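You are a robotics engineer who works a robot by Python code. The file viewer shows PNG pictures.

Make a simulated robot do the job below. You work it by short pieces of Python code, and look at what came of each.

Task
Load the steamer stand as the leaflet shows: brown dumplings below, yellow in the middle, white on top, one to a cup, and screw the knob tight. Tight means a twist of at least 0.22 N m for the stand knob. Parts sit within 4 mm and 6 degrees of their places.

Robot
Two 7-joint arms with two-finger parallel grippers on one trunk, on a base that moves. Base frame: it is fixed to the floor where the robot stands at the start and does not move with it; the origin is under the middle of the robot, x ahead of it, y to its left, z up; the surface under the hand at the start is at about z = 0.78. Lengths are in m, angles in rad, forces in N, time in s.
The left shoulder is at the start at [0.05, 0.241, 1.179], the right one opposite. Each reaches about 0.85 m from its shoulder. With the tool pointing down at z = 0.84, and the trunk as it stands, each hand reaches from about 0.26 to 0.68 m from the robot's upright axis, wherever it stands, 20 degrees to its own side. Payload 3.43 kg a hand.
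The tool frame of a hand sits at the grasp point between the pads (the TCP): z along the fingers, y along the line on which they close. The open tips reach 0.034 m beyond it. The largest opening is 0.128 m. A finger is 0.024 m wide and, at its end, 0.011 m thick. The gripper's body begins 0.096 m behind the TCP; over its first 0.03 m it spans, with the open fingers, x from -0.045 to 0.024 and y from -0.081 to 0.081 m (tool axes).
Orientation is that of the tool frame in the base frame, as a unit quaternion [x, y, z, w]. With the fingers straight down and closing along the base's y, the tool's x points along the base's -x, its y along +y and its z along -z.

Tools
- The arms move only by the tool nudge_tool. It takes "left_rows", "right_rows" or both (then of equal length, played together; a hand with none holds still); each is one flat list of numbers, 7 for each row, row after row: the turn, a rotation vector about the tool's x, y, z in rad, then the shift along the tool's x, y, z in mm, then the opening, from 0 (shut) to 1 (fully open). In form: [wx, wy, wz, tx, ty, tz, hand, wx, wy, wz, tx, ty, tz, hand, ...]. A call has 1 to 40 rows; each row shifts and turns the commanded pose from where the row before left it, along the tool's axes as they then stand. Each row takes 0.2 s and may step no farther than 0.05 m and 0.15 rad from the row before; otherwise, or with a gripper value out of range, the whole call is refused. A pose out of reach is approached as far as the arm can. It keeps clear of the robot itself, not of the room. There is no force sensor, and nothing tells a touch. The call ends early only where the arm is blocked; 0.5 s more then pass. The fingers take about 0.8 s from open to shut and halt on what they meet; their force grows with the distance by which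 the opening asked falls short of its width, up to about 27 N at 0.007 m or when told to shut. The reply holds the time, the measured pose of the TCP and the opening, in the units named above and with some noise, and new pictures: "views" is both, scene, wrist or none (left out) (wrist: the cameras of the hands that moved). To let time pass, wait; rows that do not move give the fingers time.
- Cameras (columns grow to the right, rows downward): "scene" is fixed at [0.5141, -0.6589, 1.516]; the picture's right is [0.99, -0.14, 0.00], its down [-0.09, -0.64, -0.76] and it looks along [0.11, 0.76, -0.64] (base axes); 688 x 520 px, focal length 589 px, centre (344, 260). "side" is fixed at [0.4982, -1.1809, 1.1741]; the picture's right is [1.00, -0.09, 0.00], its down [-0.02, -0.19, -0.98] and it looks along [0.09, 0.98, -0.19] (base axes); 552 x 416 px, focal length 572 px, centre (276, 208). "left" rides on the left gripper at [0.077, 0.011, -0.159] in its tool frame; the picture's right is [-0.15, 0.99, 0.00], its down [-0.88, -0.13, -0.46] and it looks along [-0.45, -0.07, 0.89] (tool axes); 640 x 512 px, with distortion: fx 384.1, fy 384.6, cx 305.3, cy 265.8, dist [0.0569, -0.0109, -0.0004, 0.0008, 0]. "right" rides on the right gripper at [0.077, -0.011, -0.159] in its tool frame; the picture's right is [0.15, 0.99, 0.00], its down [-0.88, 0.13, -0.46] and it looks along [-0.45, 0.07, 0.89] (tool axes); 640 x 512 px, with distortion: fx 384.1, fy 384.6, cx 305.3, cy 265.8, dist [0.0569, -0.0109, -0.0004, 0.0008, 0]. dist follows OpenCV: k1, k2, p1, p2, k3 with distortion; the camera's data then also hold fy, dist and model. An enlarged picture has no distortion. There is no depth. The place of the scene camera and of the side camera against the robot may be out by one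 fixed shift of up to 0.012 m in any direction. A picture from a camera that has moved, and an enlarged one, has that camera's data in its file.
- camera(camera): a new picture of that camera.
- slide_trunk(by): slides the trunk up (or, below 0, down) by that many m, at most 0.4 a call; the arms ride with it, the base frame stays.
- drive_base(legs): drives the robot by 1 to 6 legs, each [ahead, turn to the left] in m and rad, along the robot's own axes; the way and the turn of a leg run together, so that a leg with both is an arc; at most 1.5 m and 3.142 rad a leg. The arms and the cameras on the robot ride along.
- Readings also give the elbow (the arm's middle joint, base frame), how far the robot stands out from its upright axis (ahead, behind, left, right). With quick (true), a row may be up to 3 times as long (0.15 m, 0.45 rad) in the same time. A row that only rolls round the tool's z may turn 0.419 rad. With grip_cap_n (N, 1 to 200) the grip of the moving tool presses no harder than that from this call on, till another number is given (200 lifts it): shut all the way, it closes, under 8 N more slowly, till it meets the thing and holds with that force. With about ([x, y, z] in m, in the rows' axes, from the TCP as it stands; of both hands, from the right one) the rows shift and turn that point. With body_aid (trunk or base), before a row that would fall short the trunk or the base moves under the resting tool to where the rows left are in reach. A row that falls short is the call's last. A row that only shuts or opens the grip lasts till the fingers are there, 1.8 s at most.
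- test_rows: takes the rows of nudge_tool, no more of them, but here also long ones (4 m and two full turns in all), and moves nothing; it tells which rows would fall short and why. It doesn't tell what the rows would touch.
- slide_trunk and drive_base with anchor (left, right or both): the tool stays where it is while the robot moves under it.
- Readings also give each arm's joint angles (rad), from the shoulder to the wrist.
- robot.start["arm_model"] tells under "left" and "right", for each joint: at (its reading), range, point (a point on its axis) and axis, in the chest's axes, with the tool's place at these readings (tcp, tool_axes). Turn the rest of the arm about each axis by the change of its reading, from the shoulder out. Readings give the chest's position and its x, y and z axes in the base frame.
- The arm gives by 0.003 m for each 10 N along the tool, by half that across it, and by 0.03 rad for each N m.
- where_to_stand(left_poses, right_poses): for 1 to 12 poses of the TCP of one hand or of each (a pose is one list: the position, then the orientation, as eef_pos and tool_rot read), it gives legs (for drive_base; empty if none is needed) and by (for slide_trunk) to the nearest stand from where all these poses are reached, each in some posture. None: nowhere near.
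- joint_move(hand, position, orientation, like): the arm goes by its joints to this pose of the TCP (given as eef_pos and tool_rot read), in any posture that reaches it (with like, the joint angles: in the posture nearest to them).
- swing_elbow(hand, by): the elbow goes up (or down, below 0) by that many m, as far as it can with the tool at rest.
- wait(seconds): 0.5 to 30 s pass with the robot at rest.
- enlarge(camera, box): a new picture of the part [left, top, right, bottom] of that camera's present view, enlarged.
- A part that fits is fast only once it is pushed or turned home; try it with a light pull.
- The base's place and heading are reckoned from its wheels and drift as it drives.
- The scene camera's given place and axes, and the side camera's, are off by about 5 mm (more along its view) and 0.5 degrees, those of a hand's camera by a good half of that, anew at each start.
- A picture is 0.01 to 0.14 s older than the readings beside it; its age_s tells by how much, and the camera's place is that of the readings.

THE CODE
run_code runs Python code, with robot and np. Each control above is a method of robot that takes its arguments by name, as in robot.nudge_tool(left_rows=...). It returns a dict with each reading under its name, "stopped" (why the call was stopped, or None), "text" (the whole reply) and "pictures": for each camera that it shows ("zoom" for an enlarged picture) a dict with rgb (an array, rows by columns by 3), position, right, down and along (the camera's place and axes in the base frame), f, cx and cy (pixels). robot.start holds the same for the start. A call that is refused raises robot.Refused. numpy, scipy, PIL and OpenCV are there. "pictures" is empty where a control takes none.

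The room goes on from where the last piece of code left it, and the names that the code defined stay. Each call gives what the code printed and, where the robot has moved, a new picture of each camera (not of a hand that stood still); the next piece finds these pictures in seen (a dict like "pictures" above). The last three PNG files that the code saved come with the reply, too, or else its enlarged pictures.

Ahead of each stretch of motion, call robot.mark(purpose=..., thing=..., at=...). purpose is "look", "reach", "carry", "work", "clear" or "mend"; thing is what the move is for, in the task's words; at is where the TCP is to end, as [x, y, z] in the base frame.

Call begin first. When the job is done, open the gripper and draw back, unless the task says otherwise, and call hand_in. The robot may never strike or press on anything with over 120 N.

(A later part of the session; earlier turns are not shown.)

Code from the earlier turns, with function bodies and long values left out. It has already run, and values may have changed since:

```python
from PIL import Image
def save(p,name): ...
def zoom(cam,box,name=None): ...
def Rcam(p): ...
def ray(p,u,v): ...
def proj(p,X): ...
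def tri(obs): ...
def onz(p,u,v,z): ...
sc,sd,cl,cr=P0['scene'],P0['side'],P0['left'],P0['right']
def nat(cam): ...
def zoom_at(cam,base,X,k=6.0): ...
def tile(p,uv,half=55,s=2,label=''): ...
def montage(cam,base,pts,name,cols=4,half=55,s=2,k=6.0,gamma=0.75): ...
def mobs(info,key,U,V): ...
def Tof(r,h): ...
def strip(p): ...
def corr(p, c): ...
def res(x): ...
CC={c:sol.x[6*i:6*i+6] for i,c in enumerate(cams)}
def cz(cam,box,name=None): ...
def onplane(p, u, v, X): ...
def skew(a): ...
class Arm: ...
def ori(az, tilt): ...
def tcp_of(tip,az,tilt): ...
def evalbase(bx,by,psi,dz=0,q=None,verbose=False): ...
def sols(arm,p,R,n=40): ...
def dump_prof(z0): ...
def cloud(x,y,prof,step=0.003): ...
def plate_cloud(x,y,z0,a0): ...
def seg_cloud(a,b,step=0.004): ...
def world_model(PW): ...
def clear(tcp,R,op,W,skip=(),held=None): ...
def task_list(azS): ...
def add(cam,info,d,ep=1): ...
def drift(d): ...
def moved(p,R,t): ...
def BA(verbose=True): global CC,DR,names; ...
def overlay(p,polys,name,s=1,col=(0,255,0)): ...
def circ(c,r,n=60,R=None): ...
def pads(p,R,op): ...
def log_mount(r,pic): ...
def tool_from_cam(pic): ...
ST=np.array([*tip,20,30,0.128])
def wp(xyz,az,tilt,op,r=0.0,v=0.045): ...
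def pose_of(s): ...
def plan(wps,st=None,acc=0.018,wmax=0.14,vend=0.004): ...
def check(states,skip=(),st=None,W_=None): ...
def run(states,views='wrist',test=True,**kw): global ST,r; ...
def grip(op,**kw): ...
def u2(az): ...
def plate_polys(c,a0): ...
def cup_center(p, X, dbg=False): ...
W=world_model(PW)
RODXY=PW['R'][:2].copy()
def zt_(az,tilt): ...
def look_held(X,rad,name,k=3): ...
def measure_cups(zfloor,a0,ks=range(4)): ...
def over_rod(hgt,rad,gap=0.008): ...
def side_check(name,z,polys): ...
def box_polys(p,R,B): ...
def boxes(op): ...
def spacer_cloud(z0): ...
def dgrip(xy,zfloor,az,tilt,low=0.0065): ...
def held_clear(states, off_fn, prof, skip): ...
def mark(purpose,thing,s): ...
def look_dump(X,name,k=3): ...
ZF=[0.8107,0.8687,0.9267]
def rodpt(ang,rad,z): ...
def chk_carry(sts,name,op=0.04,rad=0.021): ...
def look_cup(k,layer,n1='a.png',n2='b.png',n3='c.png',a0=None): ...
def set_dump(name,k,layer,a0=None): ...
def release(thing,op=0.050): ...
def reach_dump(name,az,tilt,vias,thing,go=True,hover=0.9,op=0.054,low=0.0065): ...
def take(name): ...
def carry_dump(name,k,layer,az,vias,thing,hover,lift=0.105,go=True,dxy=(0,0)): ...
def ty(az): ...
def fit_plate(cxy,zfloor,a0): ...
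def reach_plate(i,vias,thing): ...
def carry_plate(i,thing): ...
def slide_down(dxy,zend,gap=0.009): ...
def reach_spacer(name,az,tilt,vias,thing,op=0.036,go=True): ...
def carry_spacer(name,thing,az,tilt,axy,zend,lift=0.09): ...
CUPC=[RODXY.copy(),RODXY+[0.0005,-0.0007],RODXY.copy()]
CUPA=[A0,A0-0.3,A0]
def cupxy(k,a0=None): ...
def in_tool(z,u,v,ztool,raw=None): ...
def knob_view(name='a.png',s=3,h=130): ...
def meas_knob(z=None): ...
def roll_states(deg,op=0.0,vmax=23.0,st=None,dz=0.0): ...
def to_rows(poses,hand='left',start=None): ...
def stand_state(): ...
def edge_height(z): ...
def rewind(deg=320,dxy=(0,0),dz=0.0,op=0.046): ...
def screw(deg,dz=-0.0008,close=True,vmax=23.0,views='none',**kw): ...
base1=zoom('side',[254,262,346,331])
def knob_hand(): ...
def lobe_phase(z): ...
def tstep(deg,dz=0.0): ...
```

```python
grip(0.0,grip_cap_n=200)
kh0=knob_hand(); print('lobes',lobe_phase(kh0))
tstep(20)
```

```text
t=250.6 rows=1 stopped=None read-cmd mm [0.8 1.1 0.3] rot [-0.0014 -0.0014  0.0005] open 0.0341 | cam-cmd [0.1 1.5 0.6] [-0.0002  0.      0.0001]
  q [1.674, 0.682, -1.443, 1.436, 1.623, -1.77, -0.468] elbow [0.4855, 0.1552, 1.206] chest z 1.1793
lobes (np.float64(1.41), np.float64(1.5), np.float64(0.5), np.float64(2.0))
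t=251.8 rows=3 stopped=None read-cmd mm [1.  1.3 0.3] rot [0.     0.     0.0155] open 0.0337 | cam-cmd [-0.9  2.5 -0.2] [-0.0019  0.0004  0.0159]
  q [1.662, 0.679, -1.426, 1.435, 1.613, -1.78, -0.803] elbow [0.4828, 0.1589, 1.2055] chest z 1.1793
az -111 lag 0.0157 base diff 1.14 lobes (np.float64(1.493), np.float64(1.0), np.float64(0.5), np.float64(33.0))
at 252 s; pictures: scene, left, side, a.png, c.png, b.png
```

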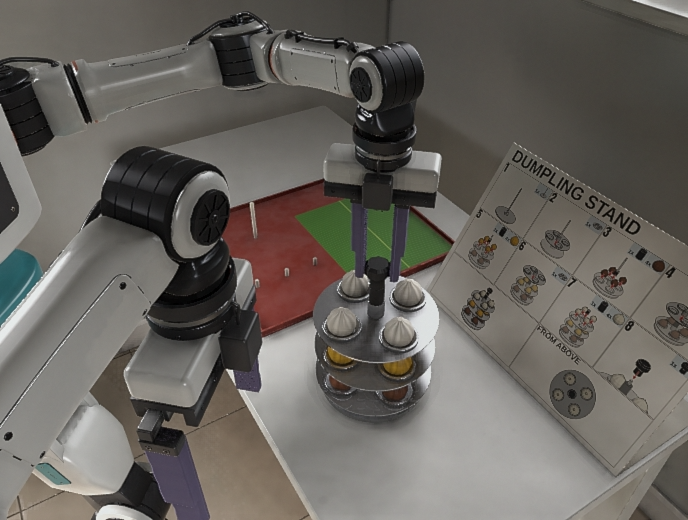

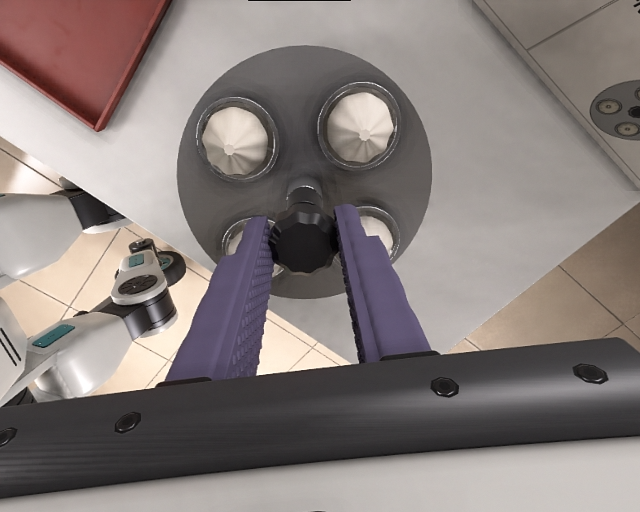

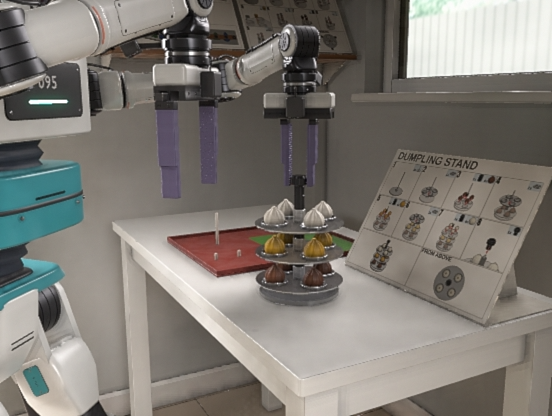

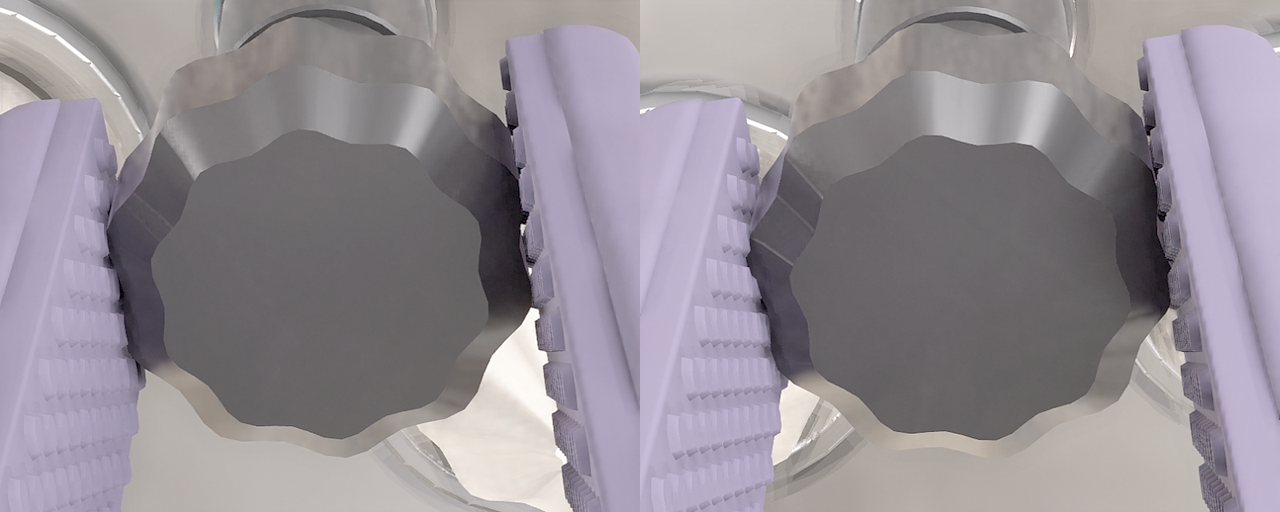

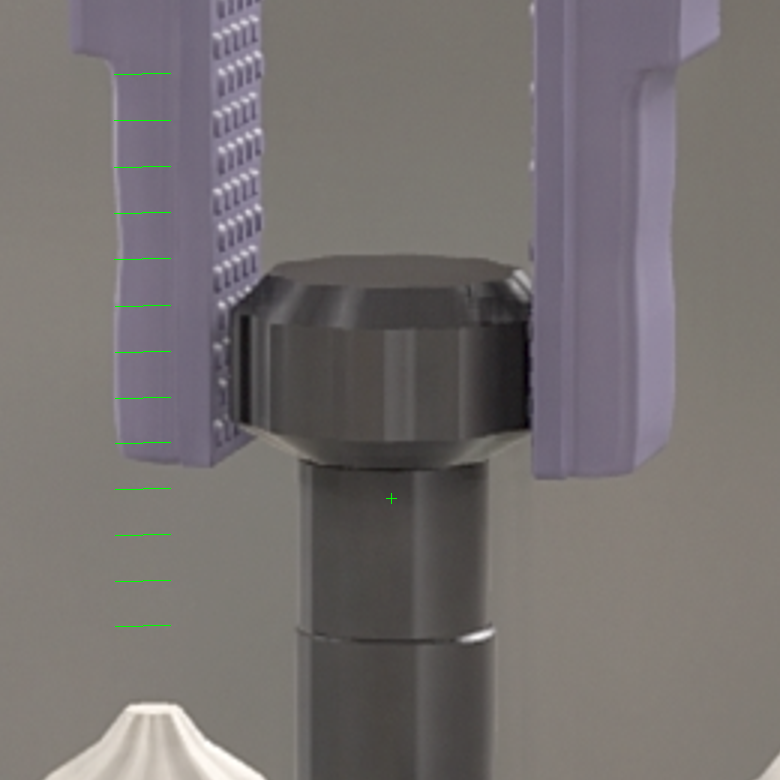

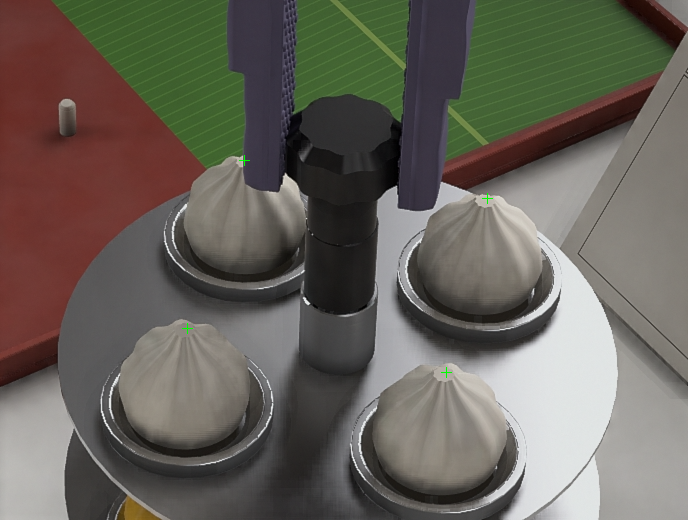

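```python
ph_before=lobe_phase(knob_hand()); kb=zoom_at('scene',sc,np.array([*RODXY,1.01]))
mark('clear','stand knob',ST+[0,0,0.08,0,0,0])
grip(0.056)
kh1=knob_hand(); print('lobes before',ph_before,'after',lobe_phase(kh1))
ka=zoom_at('scene',sc,np.array([*RODXY,1.01]))
im=Image.new('RGB',(1200,600))
for i,k in enumerate((kb,ka)):
    u,v=proj(corr(k,CC['scene']),np.array([*RODXY,1.012])); im.paste(Image.fromarray((255*(k['rgb']/255)**0.55).astype(np.uint8)).crop((int(u-100),int(v-100),int(u+100),int(v+100))).resize((600,600),Image.BICUBIC),(600*i,0))
im.save('a.png')
b=zoom('side',[254,262,346,331]); d=np.abs(b['rgb'].astype(float)-base1['rgb']).mean(2)
Image.fromarray(np.vstack([base1['rgb'][150:290],b['rgb'][150:290],np.repeat(np.clip(d[150:290,:,None]*20,0,255),3,2)]).astype(np.uint8)).resize((1104,840)).save('b.png')
```

```text
t=252.5 rows=1 stopped=None read-cmd mm [0.9 0.8 0.3] rot [ 0.      0.     -0.0033] open 0.0558 | cam-cmd [-0.   1.8  0.6] [ 0.      0.0002 -0.0023]
  q [1.662, 0.679, -1.426, 1.435, 1.614, -1.78, -0.819] elbow [0.4828, 0.1589, 1.2055] chest z 1.1793
lobes before (np.float64(1.415), np.float64(1.0), np.float64(0.5), np.float64(32.0)) after (np.float64(1.262), np.float64(2.0), np.float64(0.0), np.float64(32.0))
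at 253 s; pictures: scene, left, side, a.png, b.png
```

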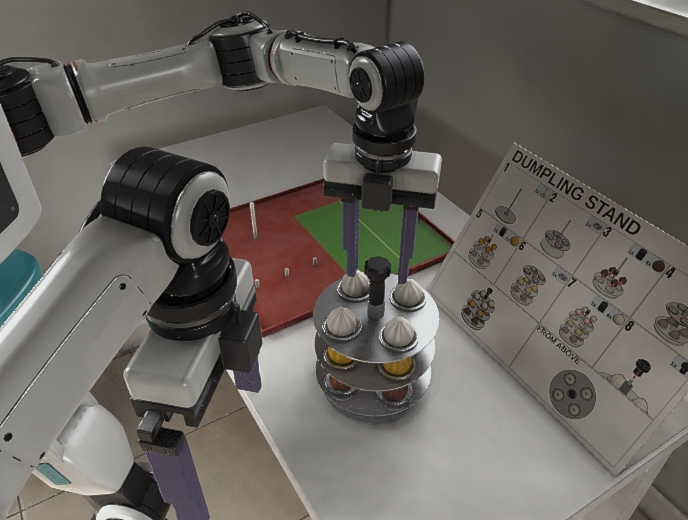

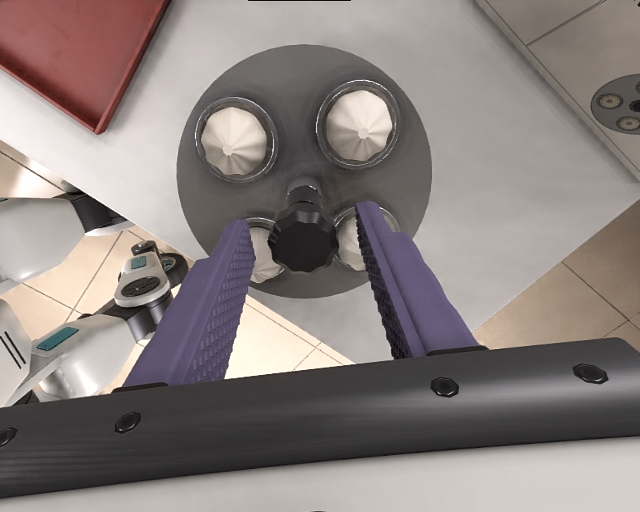

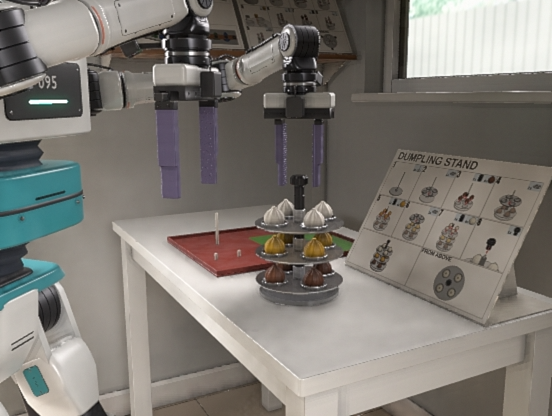

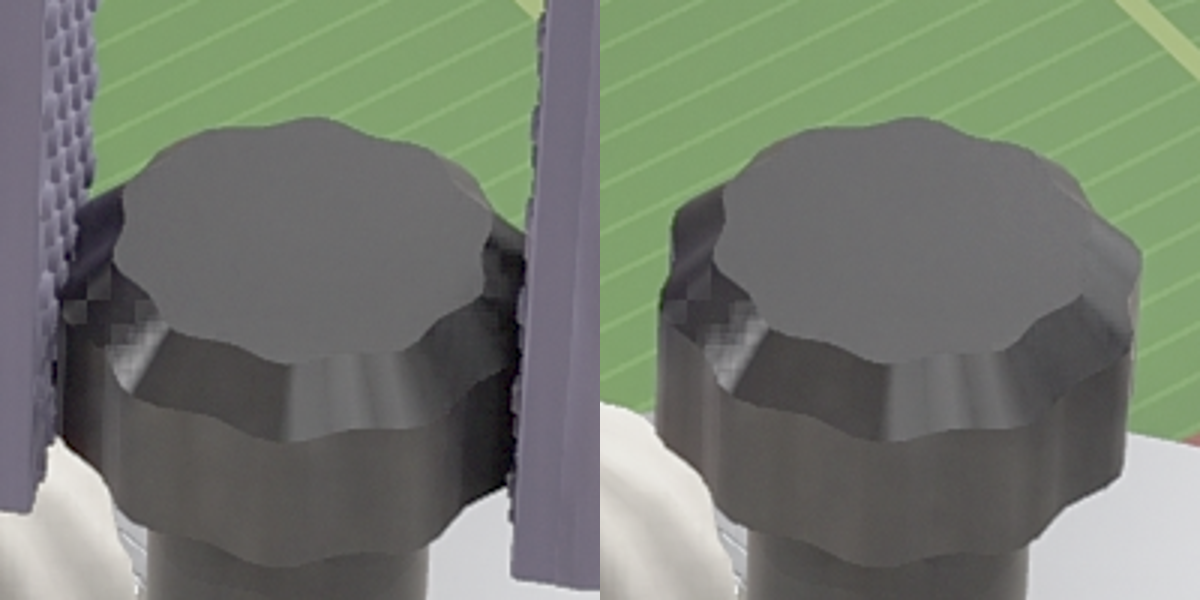

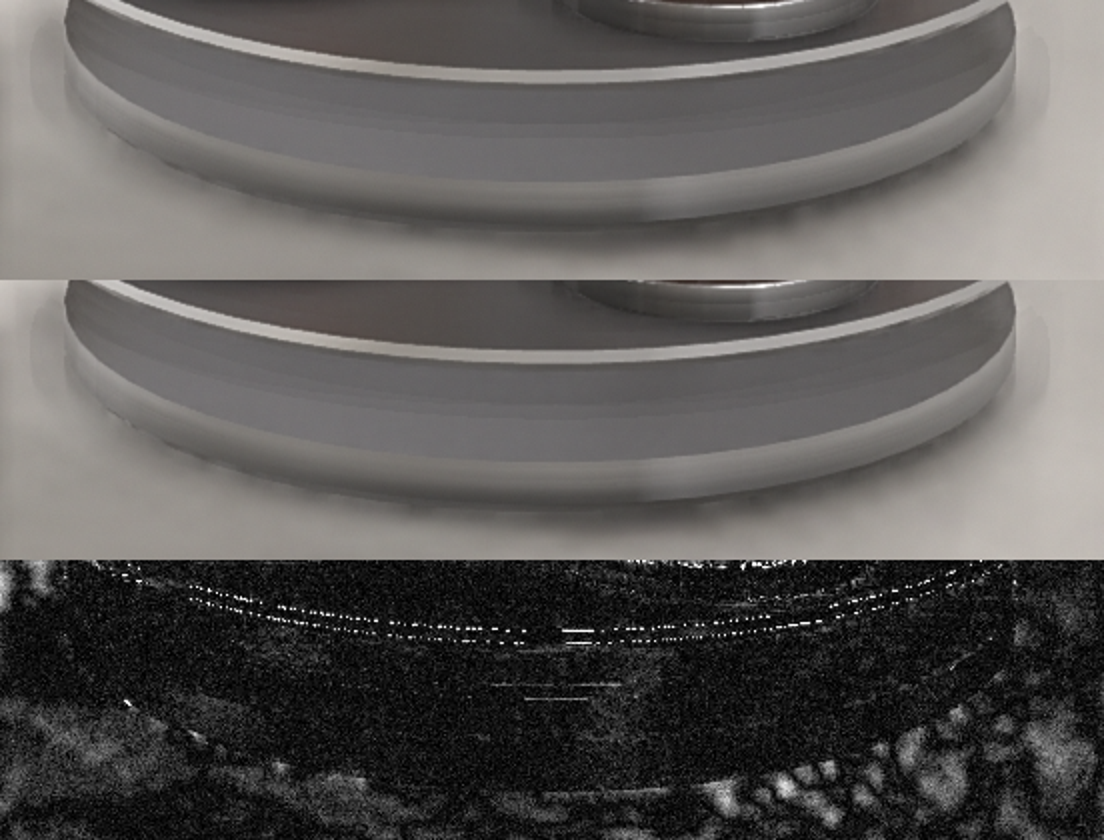

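```python
W['K']=cloud(*RODXY,[(0.979,0.0105),(1.0,0.0105),(1.002,0.018),(1.016,0.018),(1.019,0.014),(1.019,0.002)])
s0=ST[:3].copy()
sts=plan([wp([s0[0],s0[1],1.05],ST[3],0,0.07,r=0.02,v=0.025),wp([0.53,0.09,1.05],-55,0,0.128,v=0.04)])
print(len(sts),check(sts))
mark('clear','loaded steamer stand',sts[-1]); run(sts)
tips=[[np.array([*(CUPC[l]+0.055*u2(CUPA[l]+90*k)[:2]),ZF[l]+0.0365])] for l in range(3) for k in range(4)]
z1=cz('scene',[270,245,480,425]); overlay(z1,tips[8:],'a.png')
z2=cz('side',[215,165,385,315]); overlay(z2,tips,'b.png',s=2)
```

```text
11 (0.009, 'K', 3, 0)
t=255.1 rows=11 stopped=None read-cmd mm [-0.7 -0.4 -0.2] rot [-0.0063 -0.0035  0.0022] open 0.1257 | cam-cmd [-0.6  0.  -0.8] [-0.0023 -0.0029  0.0019]
  q [1.868, 1.33, -1.428, 1.979, 1.819, -1.93, 0.098] elbow [0.377, 0.321, 1.2066] chest z 1.1785
at 255 s; pictures: scene, left, side, a.png, b.png
```

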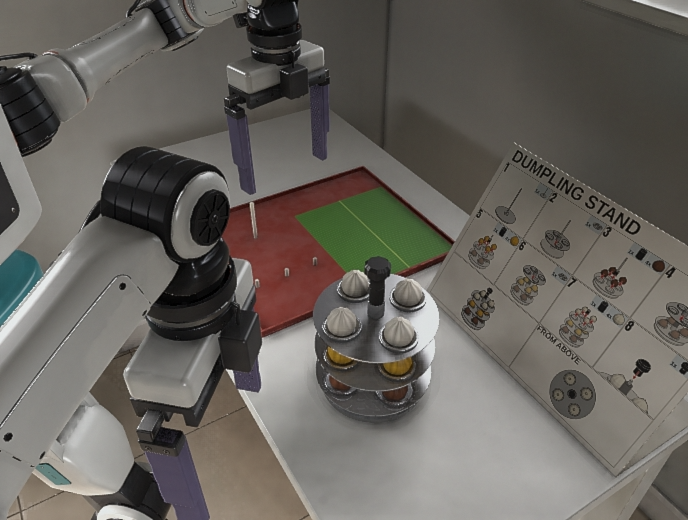

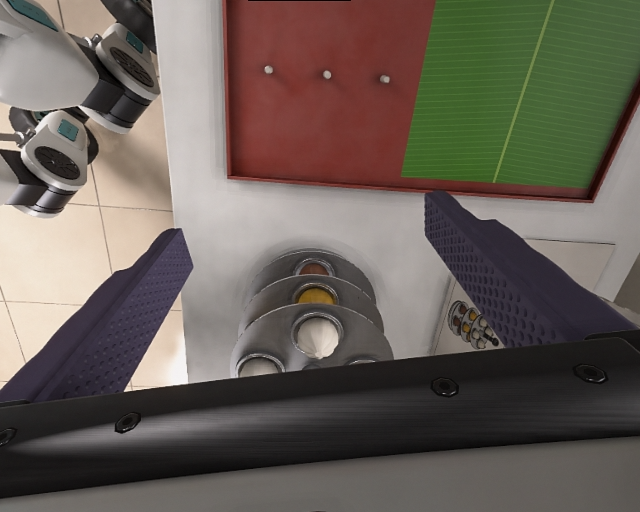

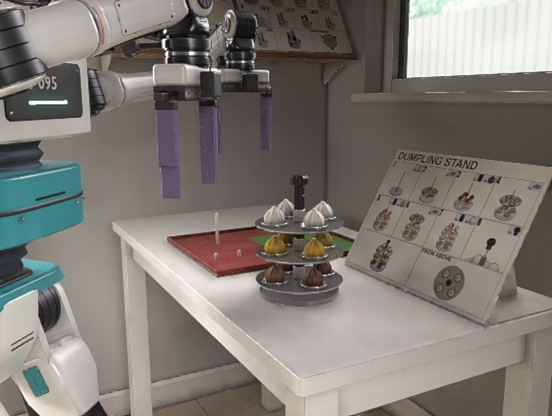

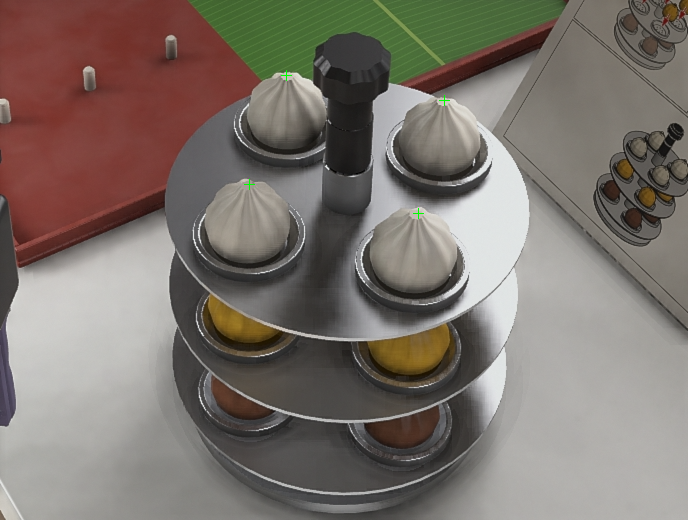

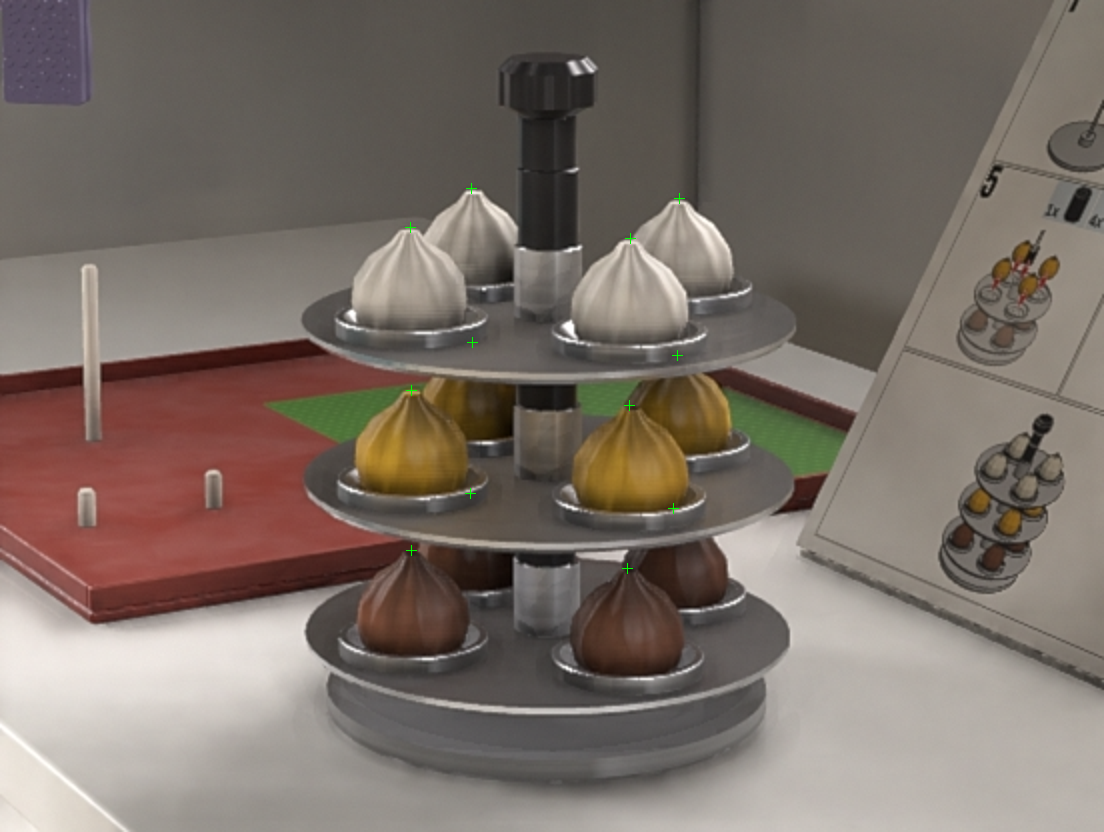

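Request:
hand_in()

```text
Handed in.
```

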